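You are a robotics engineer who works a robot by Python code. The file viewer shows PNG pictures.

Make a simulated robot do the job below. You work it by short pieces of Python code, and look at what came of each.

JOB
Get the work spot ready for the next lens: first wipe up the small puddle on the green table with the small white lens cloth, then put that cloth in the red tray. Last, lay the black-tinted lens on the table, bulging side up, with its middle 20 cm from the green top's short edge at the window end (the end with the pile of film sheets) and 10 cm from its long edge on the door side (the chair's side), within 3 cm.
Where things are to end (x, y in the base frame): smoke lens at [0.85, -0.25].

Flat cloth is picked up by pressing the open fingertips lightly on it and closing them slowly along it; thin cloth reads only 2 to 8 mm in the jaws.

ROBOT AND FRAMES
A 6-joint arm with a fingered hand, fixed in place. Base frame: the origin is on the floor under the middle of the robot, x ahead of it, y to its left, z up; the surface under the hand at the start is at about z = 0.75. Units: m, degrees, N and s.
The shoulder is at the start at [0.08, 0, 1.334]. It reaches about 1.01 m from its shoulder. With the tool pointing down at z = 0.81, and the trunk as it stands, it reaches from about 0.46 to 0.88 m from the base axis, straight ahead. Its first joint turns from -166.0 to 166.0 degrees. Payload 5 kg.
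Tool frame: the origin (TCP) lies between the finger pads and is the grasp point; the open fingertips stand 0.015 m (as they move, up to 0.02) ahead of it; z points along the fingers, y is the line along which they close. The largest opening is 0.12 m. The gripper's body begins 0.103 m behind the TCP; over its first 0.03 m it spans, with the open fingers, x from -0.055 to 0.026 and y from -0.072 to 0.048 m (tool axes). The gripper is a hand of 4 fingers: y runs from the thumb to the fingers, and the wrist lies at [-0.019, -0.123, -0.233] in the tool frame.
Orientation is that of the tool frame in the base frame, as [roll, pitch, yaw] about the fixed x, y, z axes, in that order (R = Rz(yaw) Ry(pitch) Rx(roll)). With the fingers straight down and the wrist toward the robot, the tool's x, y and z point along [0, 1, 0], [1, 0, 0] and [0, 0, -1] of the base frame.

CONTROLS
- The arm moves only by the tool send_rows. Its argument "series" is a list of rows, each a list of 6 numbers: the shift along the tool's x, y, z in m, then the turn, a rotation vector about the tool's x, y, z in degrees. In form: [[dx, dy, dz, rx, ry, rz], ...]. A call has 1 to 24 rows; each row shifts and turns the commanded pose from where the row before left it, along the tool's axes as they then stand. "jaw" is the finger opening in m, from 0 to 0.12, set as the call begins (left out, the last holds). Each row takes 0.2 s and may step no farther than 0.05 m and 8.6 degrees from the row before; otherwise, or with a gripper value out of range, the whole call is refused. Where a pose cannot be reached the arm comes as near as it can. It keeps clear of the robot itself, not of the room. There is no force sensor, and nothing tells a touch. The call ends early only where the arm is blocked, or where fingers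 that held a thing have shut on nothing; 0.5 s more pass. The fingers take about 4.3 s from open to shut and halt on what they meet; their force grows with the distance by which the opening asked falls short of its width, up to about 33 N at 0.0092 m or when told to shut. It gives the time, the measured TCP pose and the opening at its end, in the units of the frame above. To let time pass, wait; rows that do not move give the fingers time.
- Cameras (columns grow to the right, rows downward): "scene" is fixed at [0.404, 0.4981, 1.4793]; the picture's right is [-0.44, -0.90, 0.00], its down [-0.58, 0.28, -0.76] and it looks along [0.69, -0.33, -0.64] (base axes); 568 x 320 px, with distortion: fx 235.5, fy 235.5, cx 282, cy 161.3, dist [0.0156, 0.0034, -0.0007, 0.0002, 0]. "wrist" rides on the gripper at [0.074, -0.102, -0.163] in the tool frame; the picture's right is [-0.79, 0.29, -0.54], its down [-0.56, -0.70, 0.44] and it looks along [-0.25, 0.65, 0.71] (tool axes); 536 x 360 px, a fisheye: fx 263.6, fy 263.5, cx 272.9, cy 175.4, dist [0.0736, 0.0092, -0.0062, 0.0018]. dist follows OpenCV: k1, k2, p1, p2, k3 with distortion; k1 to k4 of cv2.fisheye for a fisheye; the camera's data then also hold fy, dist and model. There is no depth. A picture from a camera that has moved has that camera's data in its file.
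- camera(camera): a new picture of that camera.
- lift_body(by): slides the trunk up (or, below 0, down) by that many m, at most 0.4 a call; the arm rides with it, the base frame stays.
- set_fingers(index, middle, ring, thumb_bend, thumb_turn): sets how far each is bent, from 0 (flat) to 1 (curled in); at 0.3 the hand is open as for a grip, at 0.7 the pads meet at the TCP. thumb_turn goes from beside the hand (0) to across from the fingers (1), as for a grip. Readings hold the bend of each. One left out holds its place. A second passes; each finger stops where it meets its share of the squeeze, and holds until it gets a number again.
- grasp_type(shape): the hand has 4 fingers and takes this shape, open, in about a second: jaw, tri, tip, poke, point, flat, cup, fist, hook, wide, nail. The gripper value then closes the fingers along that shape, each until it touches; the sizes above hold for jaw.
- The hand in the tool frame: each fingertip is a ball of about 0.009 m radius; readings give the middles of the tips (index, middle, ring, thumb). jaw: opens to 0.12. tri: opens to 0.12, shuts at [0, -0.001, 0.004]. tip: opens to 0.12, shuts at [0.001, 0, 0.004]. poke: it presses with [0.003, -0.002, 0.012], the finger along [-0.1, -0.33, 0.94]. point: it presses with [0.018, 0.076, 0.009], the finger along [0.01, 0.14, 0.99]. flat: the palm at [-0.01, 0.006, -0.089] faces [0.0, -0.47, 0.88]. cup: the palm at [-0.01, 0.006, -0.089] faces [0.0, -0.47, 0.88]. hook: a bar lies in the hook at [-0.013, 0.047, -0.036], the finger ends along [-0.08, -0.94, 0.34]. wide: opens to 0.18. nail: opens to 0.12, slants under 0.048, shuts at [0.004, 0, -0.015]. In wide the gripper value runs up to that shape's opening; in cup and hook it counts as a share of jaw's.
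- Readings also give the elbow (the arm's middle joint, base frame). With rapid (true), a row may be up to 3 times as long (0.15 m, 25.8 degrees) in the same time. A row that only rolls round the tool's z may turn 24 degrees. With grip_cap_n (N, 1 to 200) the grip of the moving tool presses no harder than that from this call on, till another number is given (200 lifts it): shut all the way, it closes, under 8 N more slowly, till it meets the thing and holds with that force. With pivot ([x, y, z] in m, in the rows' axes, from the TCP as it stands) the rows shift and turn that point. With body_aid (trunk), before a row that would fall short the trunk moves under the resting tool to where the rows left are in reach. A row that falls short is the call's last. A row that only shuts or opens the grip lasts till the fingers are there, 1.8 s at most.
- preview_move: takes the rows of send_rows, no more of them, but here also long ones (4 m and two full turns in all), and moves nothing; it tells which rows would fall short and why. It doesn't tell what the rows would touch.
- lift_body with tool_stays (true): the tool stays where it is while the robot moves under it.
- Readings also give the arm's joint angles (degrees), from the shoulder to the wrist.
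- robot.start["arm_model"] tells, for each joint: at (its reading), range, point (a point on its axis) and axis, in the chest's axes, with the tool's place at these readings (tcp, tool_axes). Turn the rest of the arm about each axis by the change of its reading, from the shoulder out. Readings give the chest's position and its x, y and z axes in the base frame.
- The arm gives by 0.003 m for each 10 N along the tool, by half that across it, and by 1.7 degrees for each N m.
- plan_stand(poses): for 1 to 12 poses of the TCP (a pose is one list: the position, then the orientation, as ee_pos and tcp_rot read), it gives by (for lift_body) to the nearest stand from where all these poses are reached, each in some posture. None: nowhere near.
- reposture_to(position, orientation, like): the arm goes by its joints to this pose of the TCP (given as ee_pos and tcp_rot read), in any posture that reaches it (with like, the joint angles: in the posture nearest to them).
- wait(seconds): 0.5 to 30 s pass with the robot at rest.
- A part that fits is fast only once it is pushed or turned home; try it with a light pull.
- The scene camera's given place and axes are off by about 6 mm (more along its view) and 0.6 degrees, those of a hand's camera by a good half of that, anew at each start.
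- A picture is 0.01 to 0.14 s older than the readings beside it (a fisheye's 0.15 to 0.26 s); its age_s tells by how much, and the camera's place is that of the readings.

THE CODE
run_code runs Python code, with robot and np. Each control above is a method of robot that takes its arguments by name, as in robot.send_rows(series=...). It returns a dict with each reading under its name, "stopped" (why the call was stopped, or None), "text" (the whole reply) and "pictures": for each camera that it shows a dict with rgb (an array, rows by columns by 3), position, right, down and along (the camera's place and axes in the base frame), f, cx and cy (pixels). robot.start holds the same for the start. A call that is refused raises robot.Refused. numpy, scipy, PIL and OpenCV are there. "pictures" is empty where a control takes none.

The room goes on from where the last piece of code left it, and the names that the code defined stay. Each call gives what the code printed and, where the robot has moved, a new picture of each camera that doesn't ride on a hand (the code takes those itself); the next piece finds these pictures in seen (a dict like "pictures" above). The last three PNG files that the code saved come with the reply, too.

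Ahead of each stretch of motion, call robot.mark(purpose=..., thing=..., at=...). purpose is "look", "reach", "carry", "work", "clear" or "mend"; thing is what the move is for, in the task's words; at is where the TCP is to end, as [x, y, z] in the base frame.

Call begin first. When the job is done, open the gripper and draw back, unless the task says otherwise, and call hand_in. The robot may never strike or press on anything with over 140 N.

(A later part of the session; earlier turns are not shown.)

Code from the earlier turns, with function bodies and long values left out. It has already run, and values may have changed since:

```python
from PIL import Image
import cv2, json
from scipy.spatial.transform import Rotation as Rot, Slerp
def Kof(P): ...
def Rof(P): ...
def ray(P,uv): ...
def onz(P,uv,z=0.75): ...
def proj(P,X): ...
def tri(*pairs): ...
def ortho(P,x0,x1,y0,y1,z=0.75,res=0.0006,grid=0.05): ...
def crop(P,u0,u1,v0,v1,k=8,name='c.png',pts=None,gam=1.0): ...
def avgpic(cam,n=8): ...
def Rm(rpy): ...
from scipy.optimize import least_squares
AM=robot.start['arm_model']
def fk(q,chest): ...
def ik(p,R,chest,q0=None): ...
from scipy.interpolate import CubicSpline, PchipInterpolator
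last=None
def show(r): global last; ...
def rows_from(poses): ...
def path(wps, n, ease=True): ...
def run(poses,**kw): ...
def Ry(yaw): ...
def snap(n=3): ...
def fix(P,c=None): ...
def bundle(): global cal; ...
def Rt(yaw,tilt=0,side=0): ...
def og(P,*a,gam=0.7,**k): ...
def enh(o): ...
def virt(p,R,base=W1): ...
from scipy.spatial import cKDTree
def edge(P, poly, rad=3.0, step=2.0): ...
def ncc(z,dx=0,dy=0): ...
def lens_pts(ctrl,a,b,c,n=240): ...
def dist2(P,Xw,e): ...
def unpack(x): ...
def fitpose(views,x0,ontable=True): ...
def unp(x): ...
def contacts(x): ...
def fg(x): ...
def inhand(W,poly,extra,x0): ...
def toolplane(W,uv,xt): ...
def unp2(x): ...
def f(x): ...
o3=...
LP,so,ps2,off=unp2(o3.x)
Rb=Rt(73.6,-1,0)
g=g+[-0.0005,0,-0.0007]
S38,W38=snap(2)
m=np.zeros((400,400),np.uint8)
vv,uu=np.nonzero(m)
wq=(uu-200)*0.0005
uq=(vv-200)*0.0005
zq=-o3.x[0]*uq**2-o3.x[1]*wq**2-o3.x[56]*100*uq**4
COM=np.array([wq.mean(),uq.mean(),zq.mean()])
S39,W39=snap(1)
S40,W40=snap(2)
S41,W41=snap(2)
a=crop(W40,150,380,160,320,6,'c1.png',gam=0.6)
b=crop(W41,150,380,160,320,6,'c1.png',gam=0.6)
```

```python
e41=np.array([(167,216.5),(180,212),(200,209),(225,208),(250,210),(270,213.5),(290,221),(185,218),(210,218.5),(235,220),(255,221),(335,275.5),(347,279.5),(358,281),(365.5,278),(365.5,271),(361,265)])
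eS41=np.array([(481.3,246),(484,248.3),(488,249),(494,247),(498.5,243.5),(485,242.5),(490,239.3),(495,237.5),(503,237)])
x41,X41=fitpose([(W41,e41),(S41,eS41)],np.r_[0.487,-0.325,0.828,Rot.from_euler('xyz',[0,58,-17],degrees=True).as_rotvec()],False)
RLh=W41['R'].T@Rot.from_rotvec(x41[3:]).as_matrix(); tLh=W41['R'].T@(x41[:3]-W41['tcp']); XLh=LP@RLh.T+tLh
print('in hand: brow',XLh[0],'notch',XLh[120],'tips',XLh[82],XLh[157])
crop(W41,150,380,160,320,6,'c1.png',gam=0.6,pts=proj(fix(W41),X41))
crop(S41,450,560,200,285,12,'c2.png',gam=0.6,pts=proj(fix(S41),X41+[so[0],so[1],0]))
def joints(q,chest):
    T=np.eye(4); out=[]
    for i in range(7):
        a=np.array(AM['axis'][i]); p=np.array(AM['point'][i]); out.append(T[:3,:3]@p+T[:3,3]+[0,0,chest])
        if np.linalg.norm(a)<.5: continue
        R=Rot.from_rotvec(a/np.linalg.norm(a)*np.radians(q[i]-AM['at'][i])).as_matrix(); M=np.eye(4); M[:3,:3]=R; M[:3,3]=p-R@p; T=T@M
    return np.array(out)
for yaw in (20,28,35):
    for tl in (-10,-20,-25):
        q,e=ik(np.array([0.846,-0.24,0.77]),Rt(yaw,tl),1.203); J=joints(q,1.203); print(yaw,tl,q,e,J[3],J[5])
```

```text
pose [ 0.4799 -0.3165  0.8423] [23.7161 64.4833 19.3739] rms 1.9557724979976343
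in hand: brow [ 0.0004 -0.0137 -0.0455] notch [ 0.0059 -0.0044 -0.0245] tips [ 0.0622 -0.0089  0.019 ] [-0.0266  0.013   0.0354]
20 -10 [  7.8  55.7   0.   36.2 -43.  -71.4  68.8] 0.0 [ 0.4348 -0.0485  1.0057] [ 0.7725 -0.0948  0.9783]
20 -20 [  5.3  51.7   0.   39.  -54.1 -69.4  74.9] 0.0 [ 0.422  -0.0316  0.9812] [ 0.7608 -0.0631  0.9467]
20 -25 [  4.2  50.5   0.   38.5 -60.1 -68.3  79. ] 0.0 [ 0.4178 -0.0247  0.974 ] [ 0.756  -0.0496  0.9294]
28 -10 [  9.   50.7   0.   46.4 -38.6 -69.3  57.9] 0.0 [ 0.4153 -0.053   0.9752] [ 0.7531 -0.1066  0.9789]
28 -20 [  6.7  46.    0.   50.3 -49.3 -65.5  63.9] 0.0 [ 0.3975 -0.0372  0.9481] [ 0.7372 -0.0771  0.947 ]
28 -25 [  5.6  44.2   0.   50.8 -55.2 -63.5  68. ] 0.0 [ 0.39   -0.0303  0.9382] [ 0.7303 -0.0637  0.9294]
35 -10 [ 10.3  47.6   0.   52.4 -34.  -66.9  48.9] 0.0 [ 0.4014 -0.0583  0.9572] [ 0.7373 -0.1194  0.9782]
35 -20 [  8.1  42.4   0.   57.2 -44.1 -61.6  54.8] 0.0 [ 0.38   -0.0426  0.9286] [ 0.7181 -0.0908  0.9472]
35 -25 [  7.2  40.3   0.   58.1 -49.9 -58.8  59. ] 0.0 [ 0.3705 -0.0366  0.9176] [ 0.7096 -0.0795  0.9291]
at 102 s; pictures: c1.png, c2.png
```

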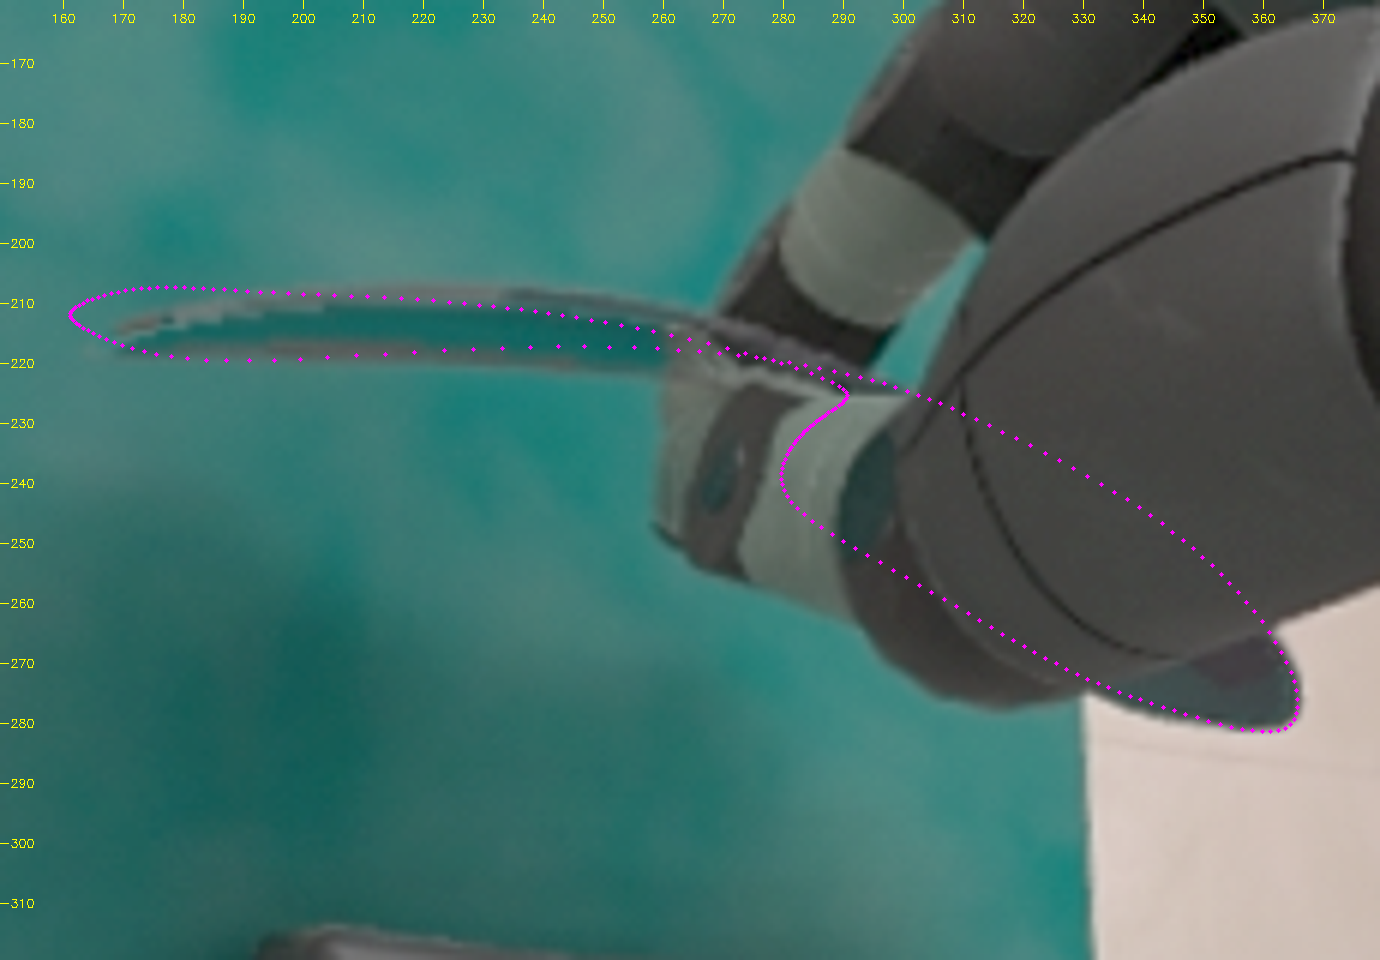

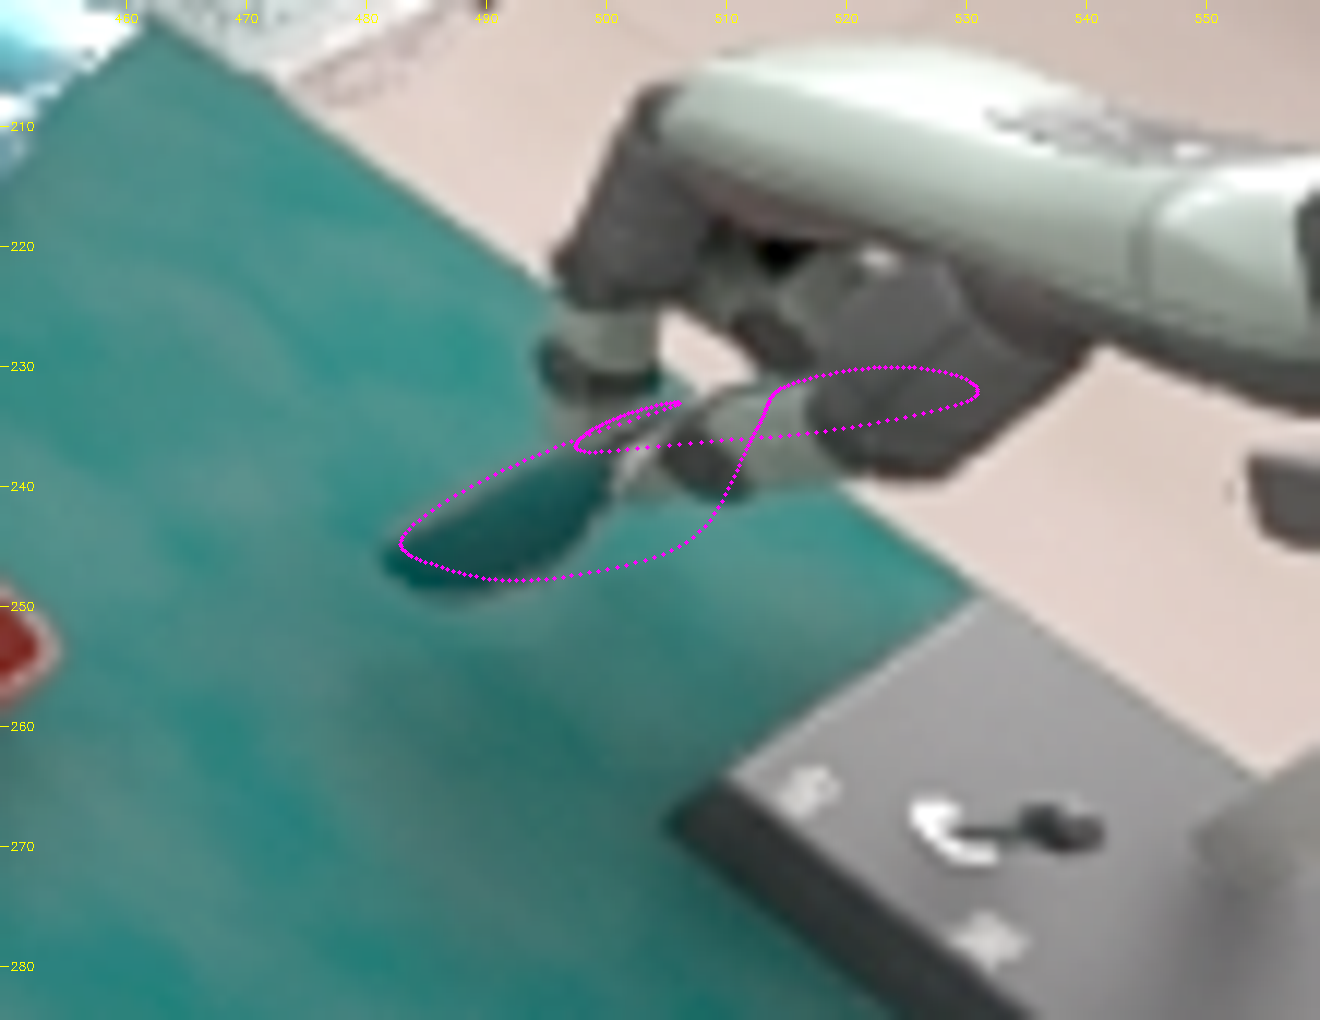

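```python
LPd=CubicSpline(np.arange(len(LP)),LP)(np.linspace(0,len(LP)-1,1500))
def fit2(views,x0,n=12,seed=0):
    rng=np.random.default_rng(seed); Qs=[(fix(P),e,np.array([so[0],so[1],0]) if P['model']!='fisheye' else 0) for P,e in views]
    def f(x):
        Xw=LPd@Rot.from_rotvec(x[3:]).as_matrix().T+x[:3]
        return np.concatenate([cKDTree(proj(Q,Xw+d)).query(e)[0] for Q,e,d in Qs])
    best=min((least_squares(f,x0+rng.normal(size=6)*np.r_[[.003]*3,[.08]*3]*(i>0),loss='soft_l1',x_scale=[.001]*3+[.02]*3,max_nfev=60) for i in range(n)),key=lambda o:o.cost)
    x=best.x; R=Rot.from_rotvec(x[3:]); print('pose',x[:3],'yaw,roll,pitch',R.as_euler('ZXY',degrees=True),'rms',np.sqrt(np.mean(best.fun**2)))
    return x,LP@R.as_matrix().T+x[:3]
eS41=np.r_[eS41,[(500.5,240),(503,236.5),(507,233),(511,231.5)]]
x41,X41=fit2([(W41,e41),(S41,eS41)],np.r_[0.487,-0.325,0.832,Rot.from_euler('xyz',[0,60,-17],degrees=True).as_rotvec()])
RLh=W41['R'].T@Rot.from_rotvec(x41[3:]).as_matrix(); tLh=W41['R'].T@(x41[:3]-W41['tcp']); XLh=LP@RLh.T+tLh
print('in hand: brow',XLh[0],'notch',XLh[120],'tips',XLh[82],XLh[157])
crop(W41,150,380,160,320,6,'c1.png',gam=0.6,pts=proj(fix(W41),X41))
crop(S41,450,560,200,285,12,'c2.png',gam=0.6,pts=proj(fix(S41),X41+[so[0],so[1],0]))
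Rp=Rt(22,-20)
ppc=path([([0.535,-0.318,0.872],Rt(68,-5)),([0.65,-0.295,0.888],Rt(52,-12)),([0.77,-0.265,0.875],Rt(32,-18)),([0.846,-0.248,0.805],Rp)],24)
print(robot.preview_move(series=rows_from(ppc))['text'])
q=last['joint angles']
for p,R in ppc[1::2]:
    q,e=ik(p,R,1.203,q); J=joints(q,1.203); Xw=XLh@R.T+p; print(p,q,e,'elbow',J[3],'lens low %.3f x %.3f..%.3f'%(Xw[:,2].min(),Xw[:,0].min(),Xw[:,0].max()))
```

```text
pose [ 0.4849 -0.3217  0.8274] yaw,roll,pitch [-6.9417 -0.4807 73.0209] rms 0.5982533833972478
in hand: brow [ 0.0027 -0.006  -0.0322] notch [ 0.0031  0.0018 -0.0098] tips [ 0.0499 -0.0029  0.0437] [-0.0418  0.0122  0.0432]
every row is in reach
fingertips at the last pose, as now bent (base frame): [[0.85, -0.253, 0.802], [0.825, -0.228, 0.869], [0.803, -0.232, 0.877], [0.844, -0.245, 0.802]]
[ 0.4935 -0.3224  0.8376] [  46.7   18.6    0.   121.7   18.3 -104.3  -18.7] 0.0 elbow [ 0.1942 -0.1211  0.8296] lens low 0.794 x 0.459..0.508
[ 0.5128 -0.3206  0.8588] [  44.5   20.9    0.   122.    16.2 -104.5  -15.1] 0.0 elbow [ 0.2094 -0.127   0.8366] lens low 0.815 x 0.476..0.530
[ 0.5404 -0.3173  0.8735] [  41.1   22.7    0.   121.1   12.4 -102.6  -10.9] 0.0 elbow [ 0.2253 -0.1266  0.8425] lens low 0.830 x 0.499..0.561
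[ 0.578  -0.3108  0.8816] [ 35.7  24.1   0.  119.1   5.1 -98.6  -4.6] 0.0 elbow [ 0.2437 -0.1175  0.8473] lens low 0.838 x 0.530..0.604
[ 0.6228 -0.3011  0.887 ] [ 29.5  26.    0.  115.1  -3.7 -93.8   2.9] 0.0 elbow [ 0.2656 -0.1049  0.8542] lens low 0.843 x 0.569..0.655
[ 0.6686 -0.2907  0.8876] [ 23.3  28.4   0.  109.  -13.6 -88.9  11.8] 0.0 elbow [ 0.2891 -0.0899  0.8634] lens low 0.844 x 0.608..0.707
[ 0.715  -0.2789  0.8841] [ 17.4  31.9   0.  100.2 -24.3 -84.9  22.4] 0.0 elbow [ 0.3166 -0.0741  0.8779] lens low 0.841 x 0.649..0.760
[ 0.757  -0.2681  0.8777] [ 12.7  36.1   0.   89.6 -34.  -81.8  33.9] 0.0 elbow [ 0.3445 -0.0595  0.897 ] lens low 0.835 x 0.687..0.808
[ 0.7902 -0.2603  0.8664] [  9.9  40.2   0.   78.8 -40.3 -79.5  43.3] 0.0 elbow [ 0.3679 -0.0502  0.9171] lens low 0.824 x 0.718..0.845
[ 0.8162 -0.2544  0.844 ] [  8.1  43.8   0.   67.6 -44.8 -76.5  52.2] 0.0 elbow [ 0.3866 -0.0435  0.9361] lens low 0.802 x 0.743..0.874
[ 0.8348 -0.2503  0.8211] [  7.   47.2   0.   56.8 -48.5 -73.7  60.4] 0.0 elbow [ 0.4025 -0.0395  0.9549] lens low 0.779 x 0.761..0.894
[ 0.846 -0.248  0.805] [  6.3  50.1   0.   48.2 -51.1 -71.6  66.7] 0.0 elbow [ 0.4151 -0.0369  0.9717] lens low 0.763 x 0.772..0.907
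at 102 s; pictures: scene, c1.png, c2.png
```

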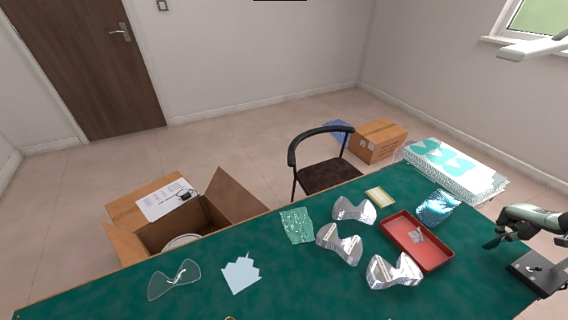

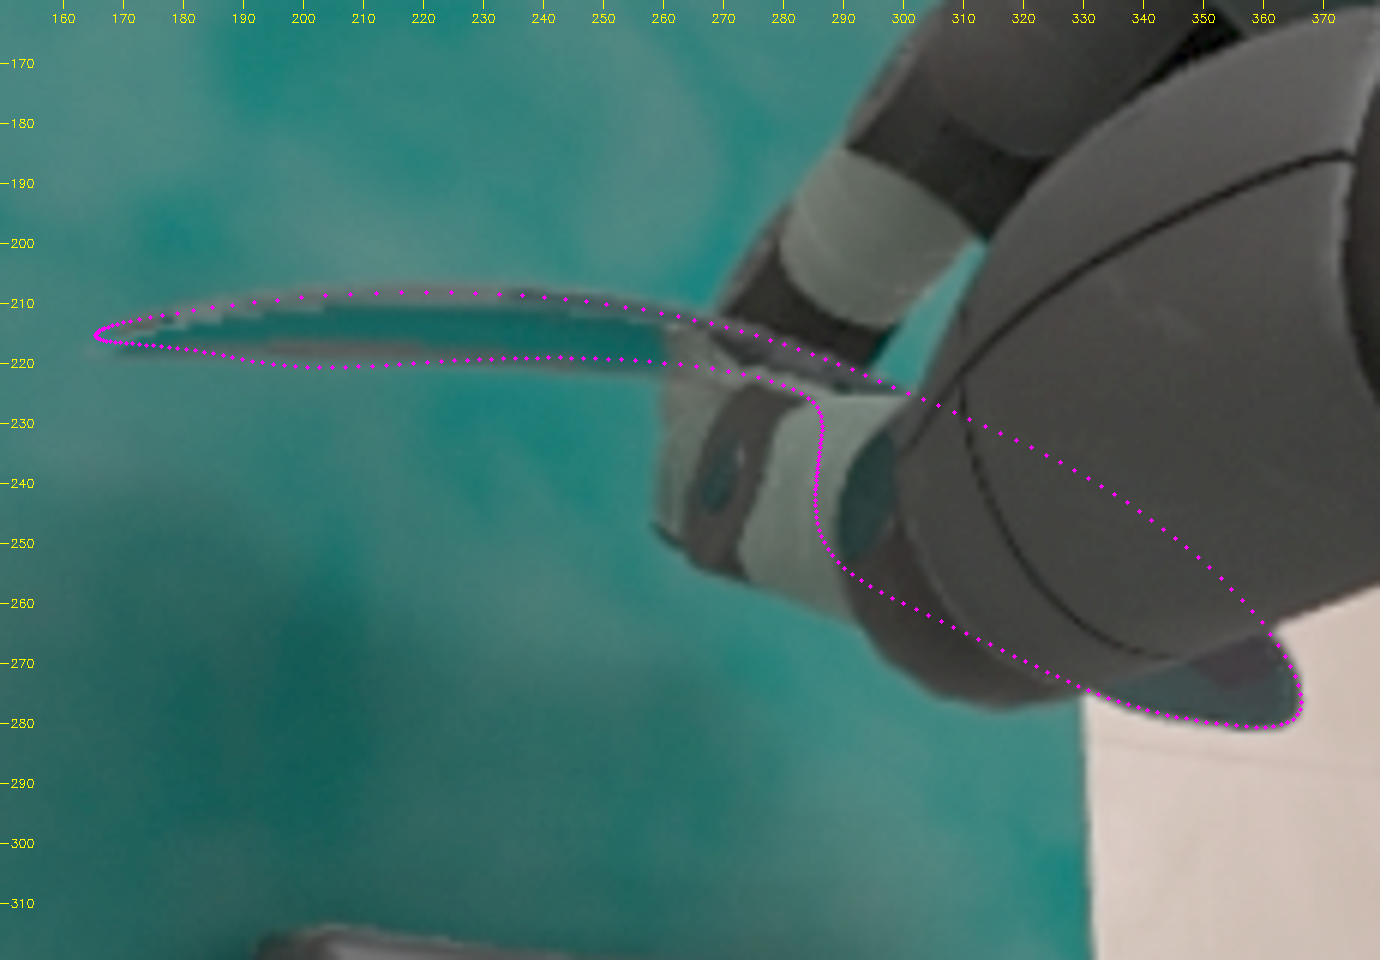

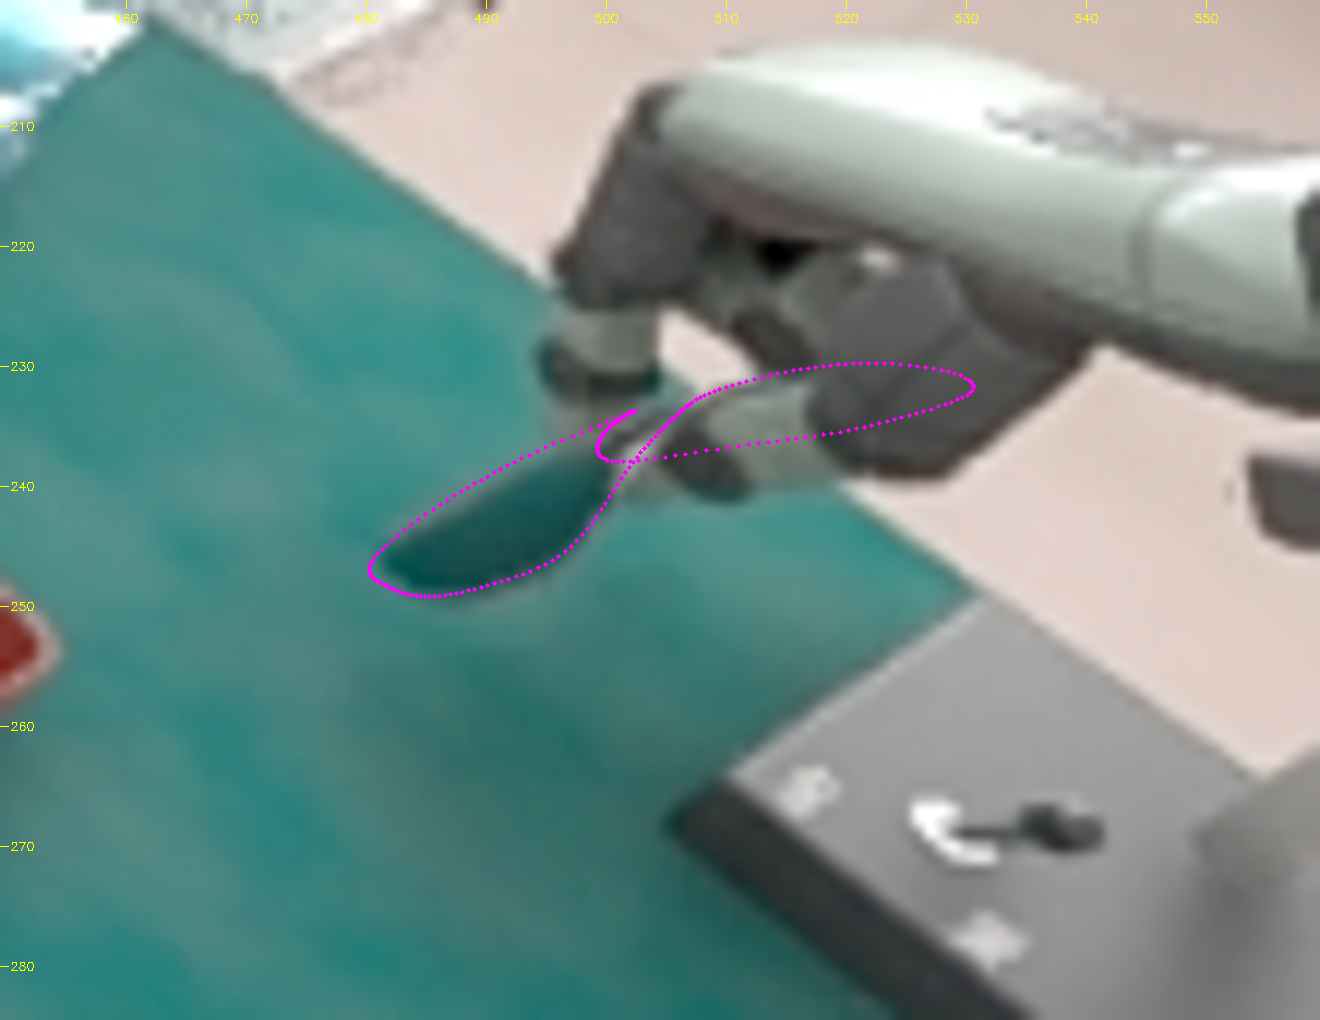

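```python
Rp=Rt(18,-25)
RL=Rp@RLh; eul=Rot.from_matrix(RL).as_euler('ZXY',degrees=True); print('lens at set-down',eul)
Rp=Rot.from_rotvec(-np.radians(eul[1])*np.array([np.cos(np.radians(eul[0])),np.sin(np.radians(eul[0])),0])).as_matrix()@Rp
eul=Rot.from_matrix(Rp@RLh).as_euler('ZXY',degrees=True); print('levelled',eul)
psi=np.radians(eul[0]); wd=np.array([np.cos(psi),np.sin(psi),0]); ud=np.array([-np.sin(psi),np.cos(psi),0])
Ofin=np.array([0.85,-0.25,0.774])+0.002*wd
Xfin=LP@Rot.from_euler('z',psi).as_matrix().T+Ofin
d=np.hypot(np.maximum(Xfin[:,0]-0.864,0),np.maximum(-0.197-Xfin[:,1],0)); print('gap to packet',d.min(),'xmax',Xfin[:,0].max())
tipmid=(Xfin[82]+Xfin[157])/2; Xr=XLh@Rp.T
ptouch=np.r_[tipmid[:2]-((Xr[82]+Xr[157])/2)[:2],0.751-Xr[:,2].min()]; print('touch',ptouch,ik(ptouch,Rp,1.203))
ppc=path([([0.535,-0.318,0.876],Rt(68,-5)),([0.65,-0.30,0.894],Rt(52,-13)),([0.785,-0.275,0.882],Rt(30,-21)),(ptouch+[0,0,0.012],Rp)],24)
pv=robot.preview_move(series=rows_from(ppc))['text']; print(pv)
if 'every row' in pv:
    robot.mark(purpose="carry",thing="black-tinted lens",at=list(map(float,ptouch+[0,0,0.012])))
    run(ppc)
    S42,W42=snap(2)
    crop(W42,0,536,0,360,3,'w.png',gam=0.7,pts=proj(fix(W42),XLh@W42['R'].T+W42['tcp']))
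    crop(S42,340,450,140,225,12,'c2.png',gam=0.7)
    im=og(W42,0.74,0.97,-0.36,-0.10,z=0.755,res=0.00022,grid=0.02,gam=0.6)
    for p in Xfin: cv2.circle(im,(int((-0.10-p[1])/0.00022),int((0.97-p[0])/0.00022)),2,(255,0,255),-1)
    Image.fromarray(im).save('o.png')
```

```text
lens at set-down [-63.6321  -4.2323  49.2913]
levelled [-63.6321   0.      49.2913]
gap to packet 0.009760351717301252 xmax 0.9233173590968432
touch [ 0.8589 -0.2758  0.7883] (array([  7.3,  53.9,   0. ,  34.8, -59. , -65.3,  82. ]), 0.0)
every row is in reach
fingertips at the last pose, as now bent (base frame): [[0.863, -0.282, 0.798], [0.834, -0.251, 0.861], [0.811, -0.253, 0.867], [0.857, -0.273, 0.797]]
{'stopped': None, 'time_s': 107.2, 'ee_pos': [0.8576, -0.2752, 0.8009], 'tcp_rot': [155.4, -4.1, 17.8], 'gripper_width': 0.0, 'bend': [0.7, 1.0, 1.0, 0.71, 1.0], 'joint angles': [7.1, 53.0, 0.0, 38.5, -58.2, -67.0, 79.7], 'elbow': [0.4252, -0.0451, 0.991], 'chest position': [-0.0001, -0.0005, 1.2028]}
tips [[0.0031, 0.0047, 0.0048], [-0.0109, -0.0035, -0.0688], [-0.0325, -0.0054, -0.0782], [0.0, -0.0048, 0.0013]]
cmd [ 0.8589 -0.2758  0.8003] [155.617   -4.1871  17.9774]
at 107 s; pictures: scene, w.png, c2.png, o.png
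```

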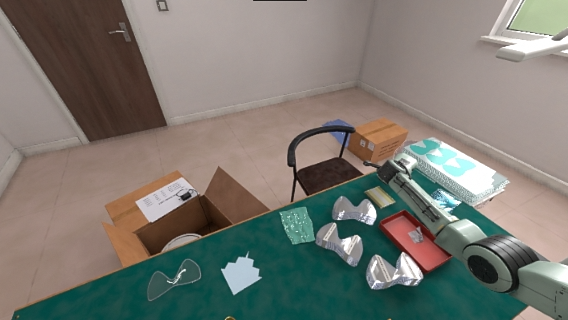

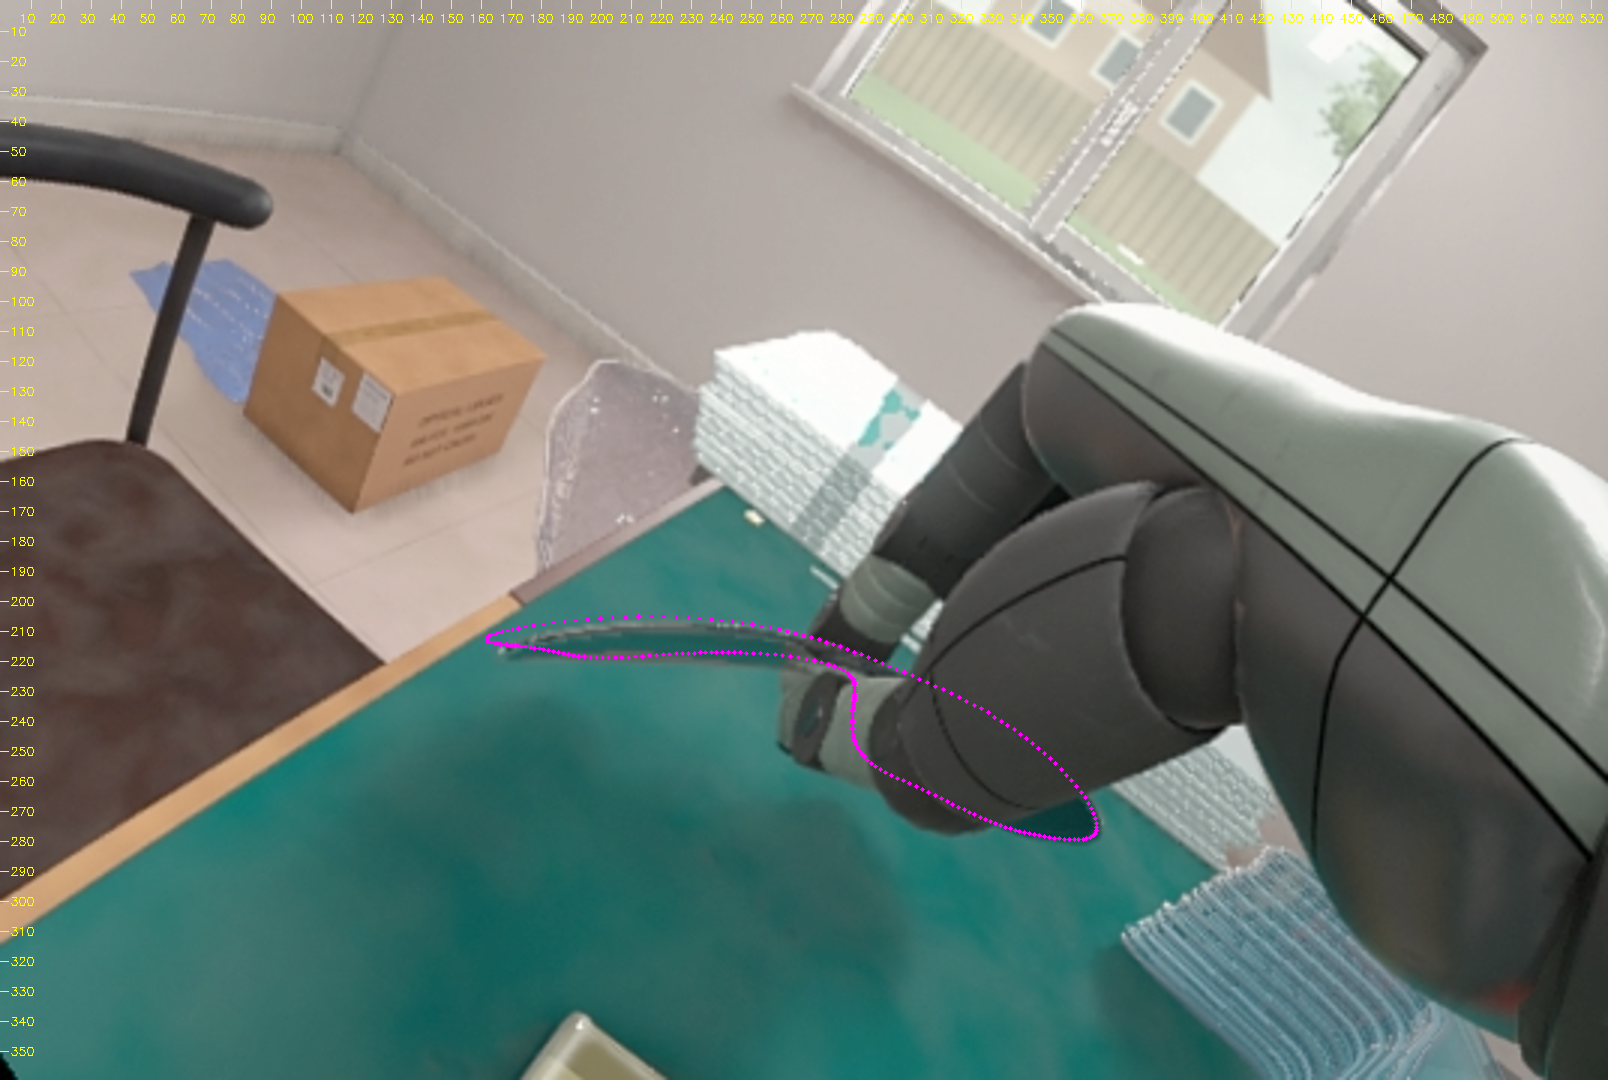

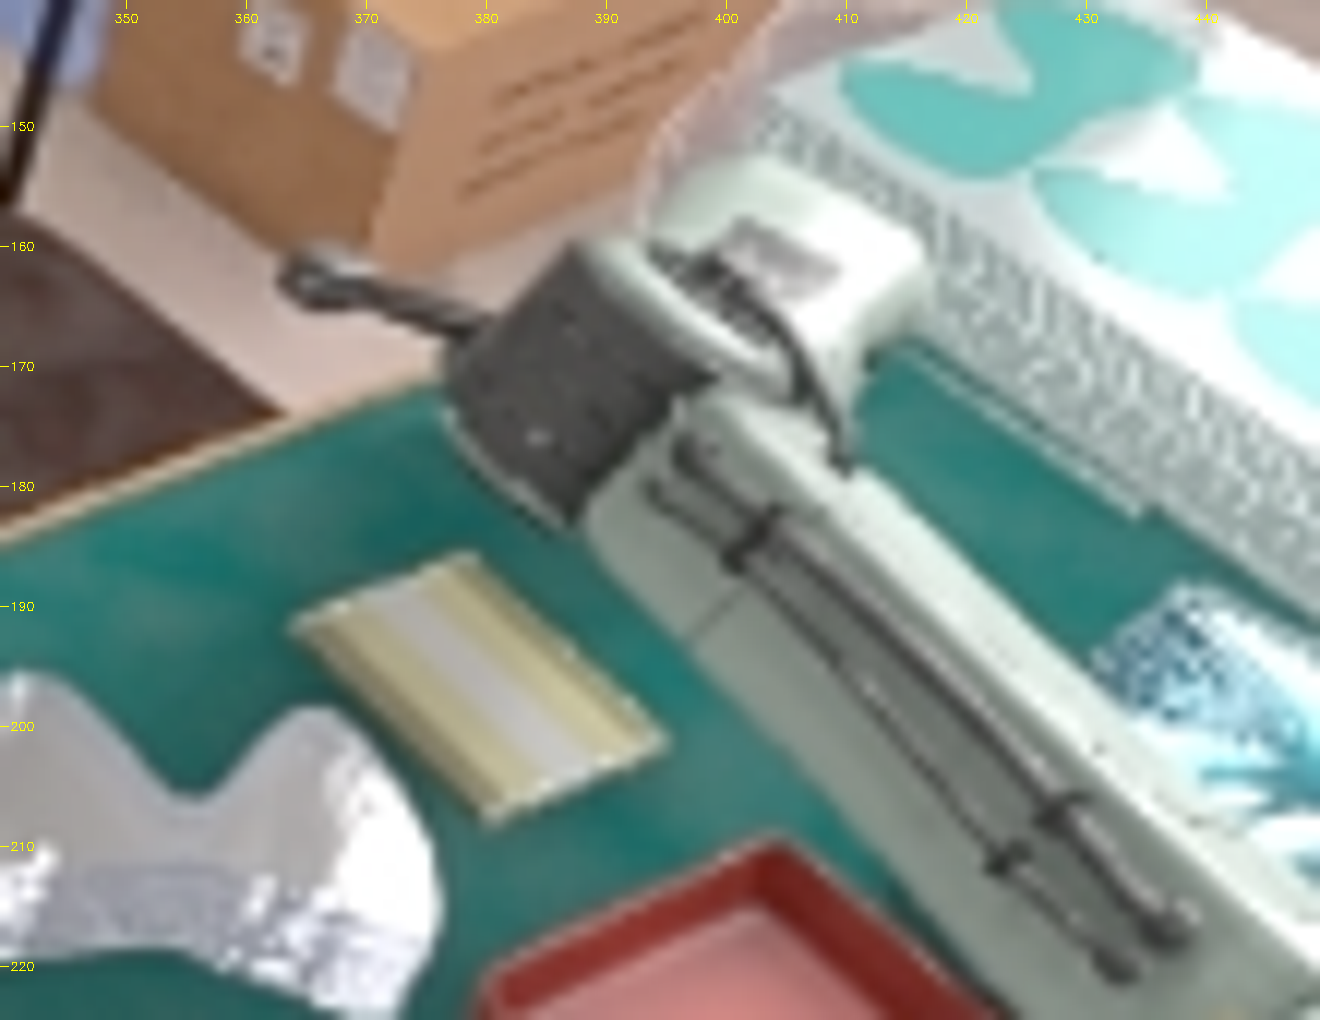

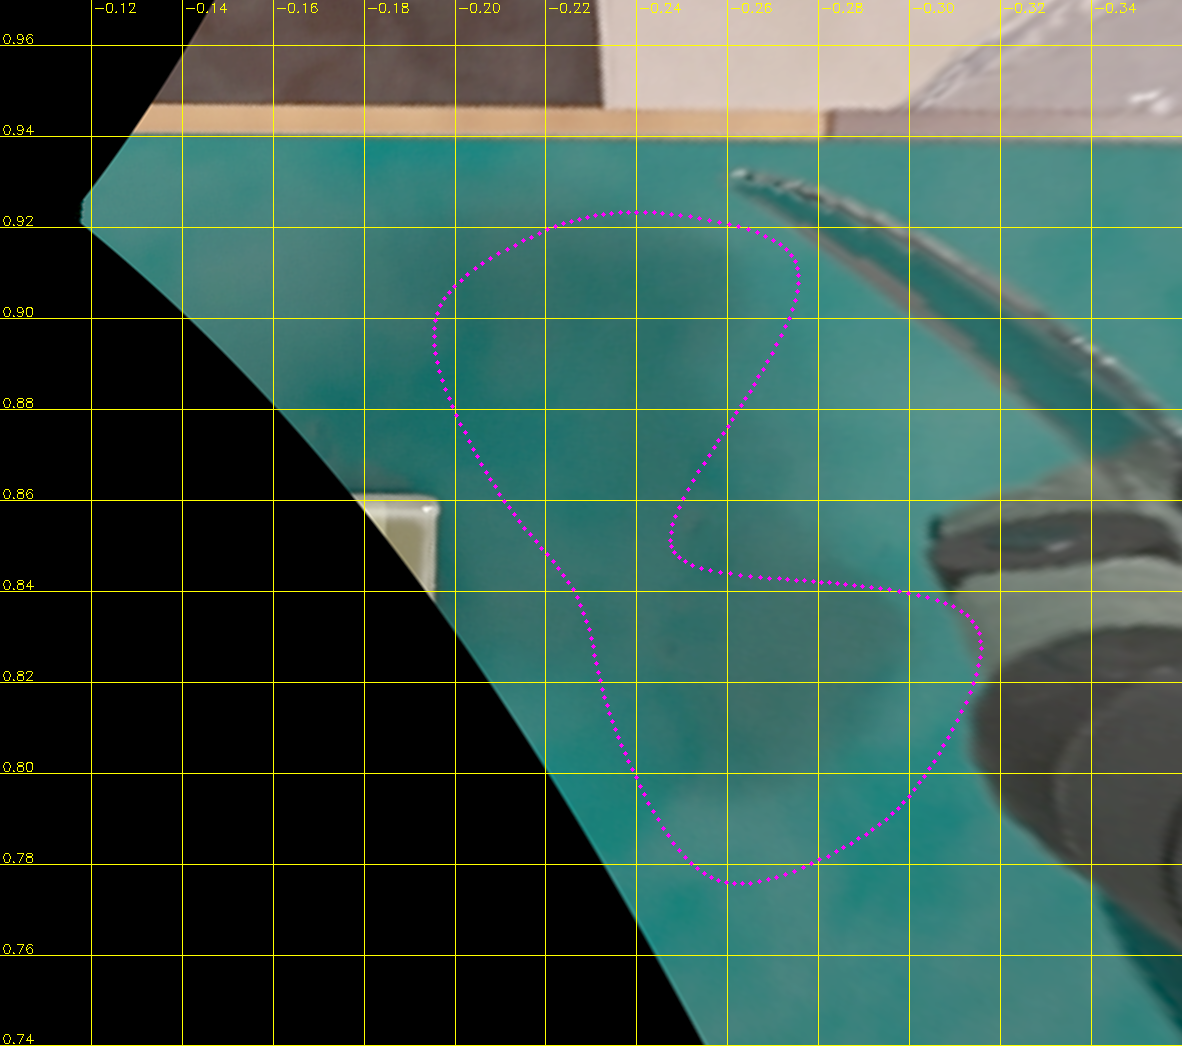

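```python
pt=ptouch+[0.001,0,-0.001]
pend=pt-0.033*wd+[0,0,-0.003]
robot.mark(purpose="carry",thing="black-tinted lens",at=list(map(float,pend)))
run(path([(pt,Rp)],4))
S43,W43=snap(1)
run(path([(pend,Rp)],8,ease=False),jaw=0.05)
S44,W44=snap(2); print(W44['tips'])
crop(W43,100,420,130,350,4,'c1.png',gam=0.7)
crop(W44,100,420,130,350,5,'w.png',gam=0.7,pts=proj(fix(W44),Xfin));
```

```text
{'stopped': None, 'time_s': 108.4, 'ee_pos': [0.8588, -0.2768, 0.7875], 'tcp_rot': [155.4, -4.1, 17.8], 'gripper_width': 0.0, 'bend': [0.7, 1.0, 1.0, 0.71, 1.0], 'joint angles': [7.2, 53.8, 0.0, 34.5, -59.3, -65.3, 82.5], 'elbow': [0.4303, -0.0473, 0.9942], 'chest position': [-0.0002, -0.0005, 1.2029]}
tips [[0.0031, 0.0047, 0.0048], [-0.0109, -0.0035, -0.0688], [-0.0325, -0.0054, -0.0782], [0.0, -0.0048, 0.0013]]
cmd [ 0.8599 -0.2758  0.7873] [155.617   -4.1871  17.9774]
{'stopped': None, 'time_s': 110.4, 'ee_pos': [0.8453, -0.2461, 0.7852], 'tcp_rot': [155.5, -4.1, 17.9], 'gripper_width': 0.0491, 'bend': [0.53, 0.93, 0.95, 0.53, 1.0], 'joint angles': [4.9, 49.0, 0.0, 43.7, -58.3, -69.5, 79.8], 'elbow': [0.4093, -0.0254, 0.9643], 'chest position': [-0.0002, -0.0005, 1.2029]}
tips [[0.0001, 0.034, 0.0053], [-0.0105, -0.0039, -0.0562], [-0.0334, -0.0081, -0.0658], [-0.0005, -0.0358, 0.0038]]
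cmd [ 0.8453 -0.2462  0.7843] [155.617   -4.1871  17.9774]
[[ 0.8549 -0.2778  0.7945]
 [ 0.8237 -0.2249  0.8338]
 [ 0.7991 -0.2246  0.8392]
 [ 0.8365 -0.2164  0.7669]]
at 110 s; pictures: scene, c1.png, w.png
```

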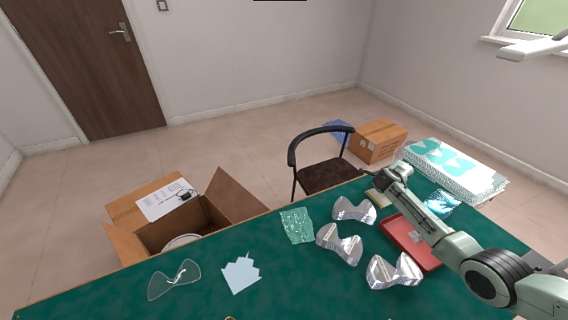

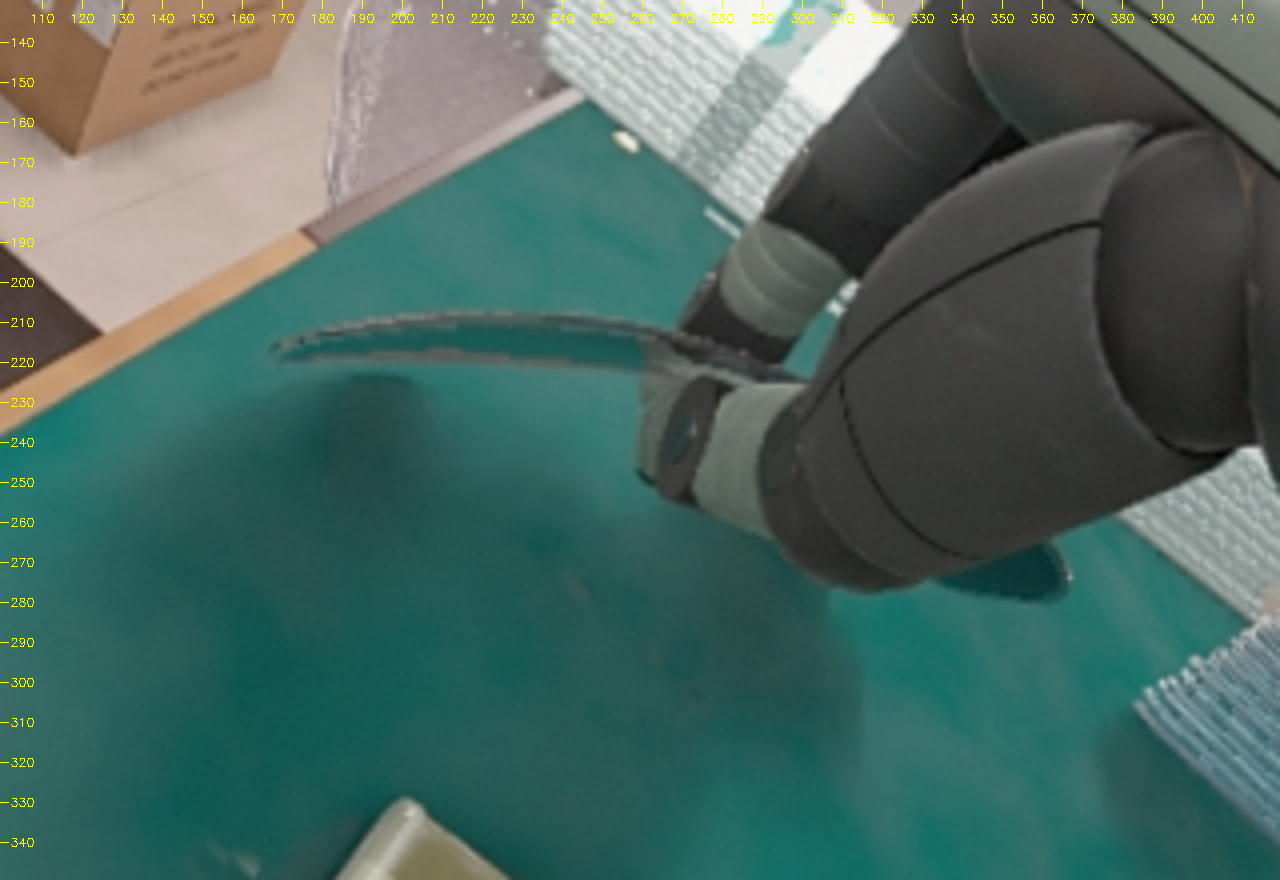

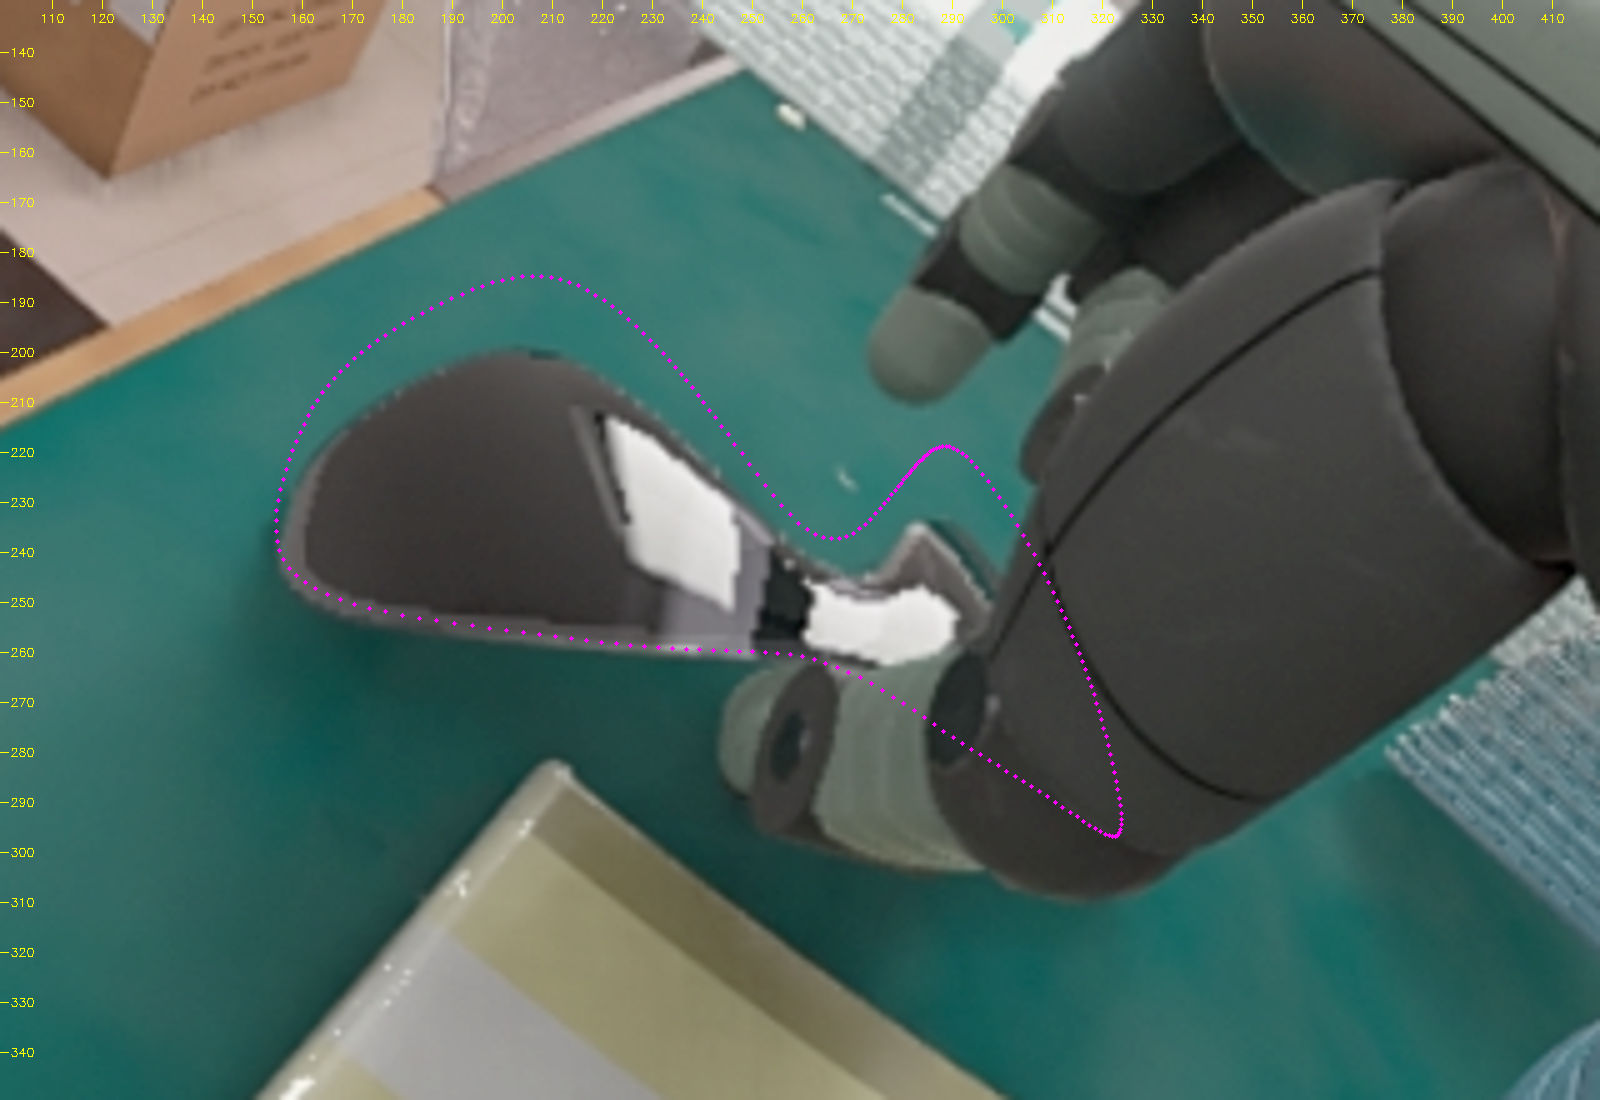

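```python
p1=pend-0.014*wd+[0,0,0.0015]
robot.mark(purpose="clear",thing="black-tinted lens",at=list(map(float,p1)))
run(path([(p1,Rp)],4))
S45,W45=snap(2); print(W45['tips'])
crop(W45,100,420,130,350,5,'w.png',gam=0.7,pts=proj(fix(W45),Xfin));
```

```text
{'stopped': None, 'time_s': 111.5, 'ee_pos': [0.8375, -0.2343, 0.7876], 'tcp_rot': [155.5, -4.3, 17.9], 'gripper_width': 0.049, 'bend': [0.53, 0.93, 0.95, 0.54, 1.0], 'joint angles': [3.9, 46.9, 0.0, 48.2, -57.8, -71.6, 78.2], 'elbow': [0.401, -0.0219, 0.9552], 'chest position': [-0.0002, -0.0004, 1.2029]}
tips [[0.0001, 0.034, 0.0053], [-0.0105, -0.0055, -0.056], [-0.0334, -0.0081, -0.0658], [0.0002, -0.0346, 0.0037]]
cmd [ 0.8391 -0.2337  0.7858] [155.617   -4.1871  17.9774]
[[ 0.8471 -0.266   0.7969]
 [ 0.8154 -0.2118  0.8354]
 [ 0.7911 -0.2129  0.8415]
 [ 0.8297 -0.2053  0.7699]]
at 112 s; pictures: scene, w.png
```

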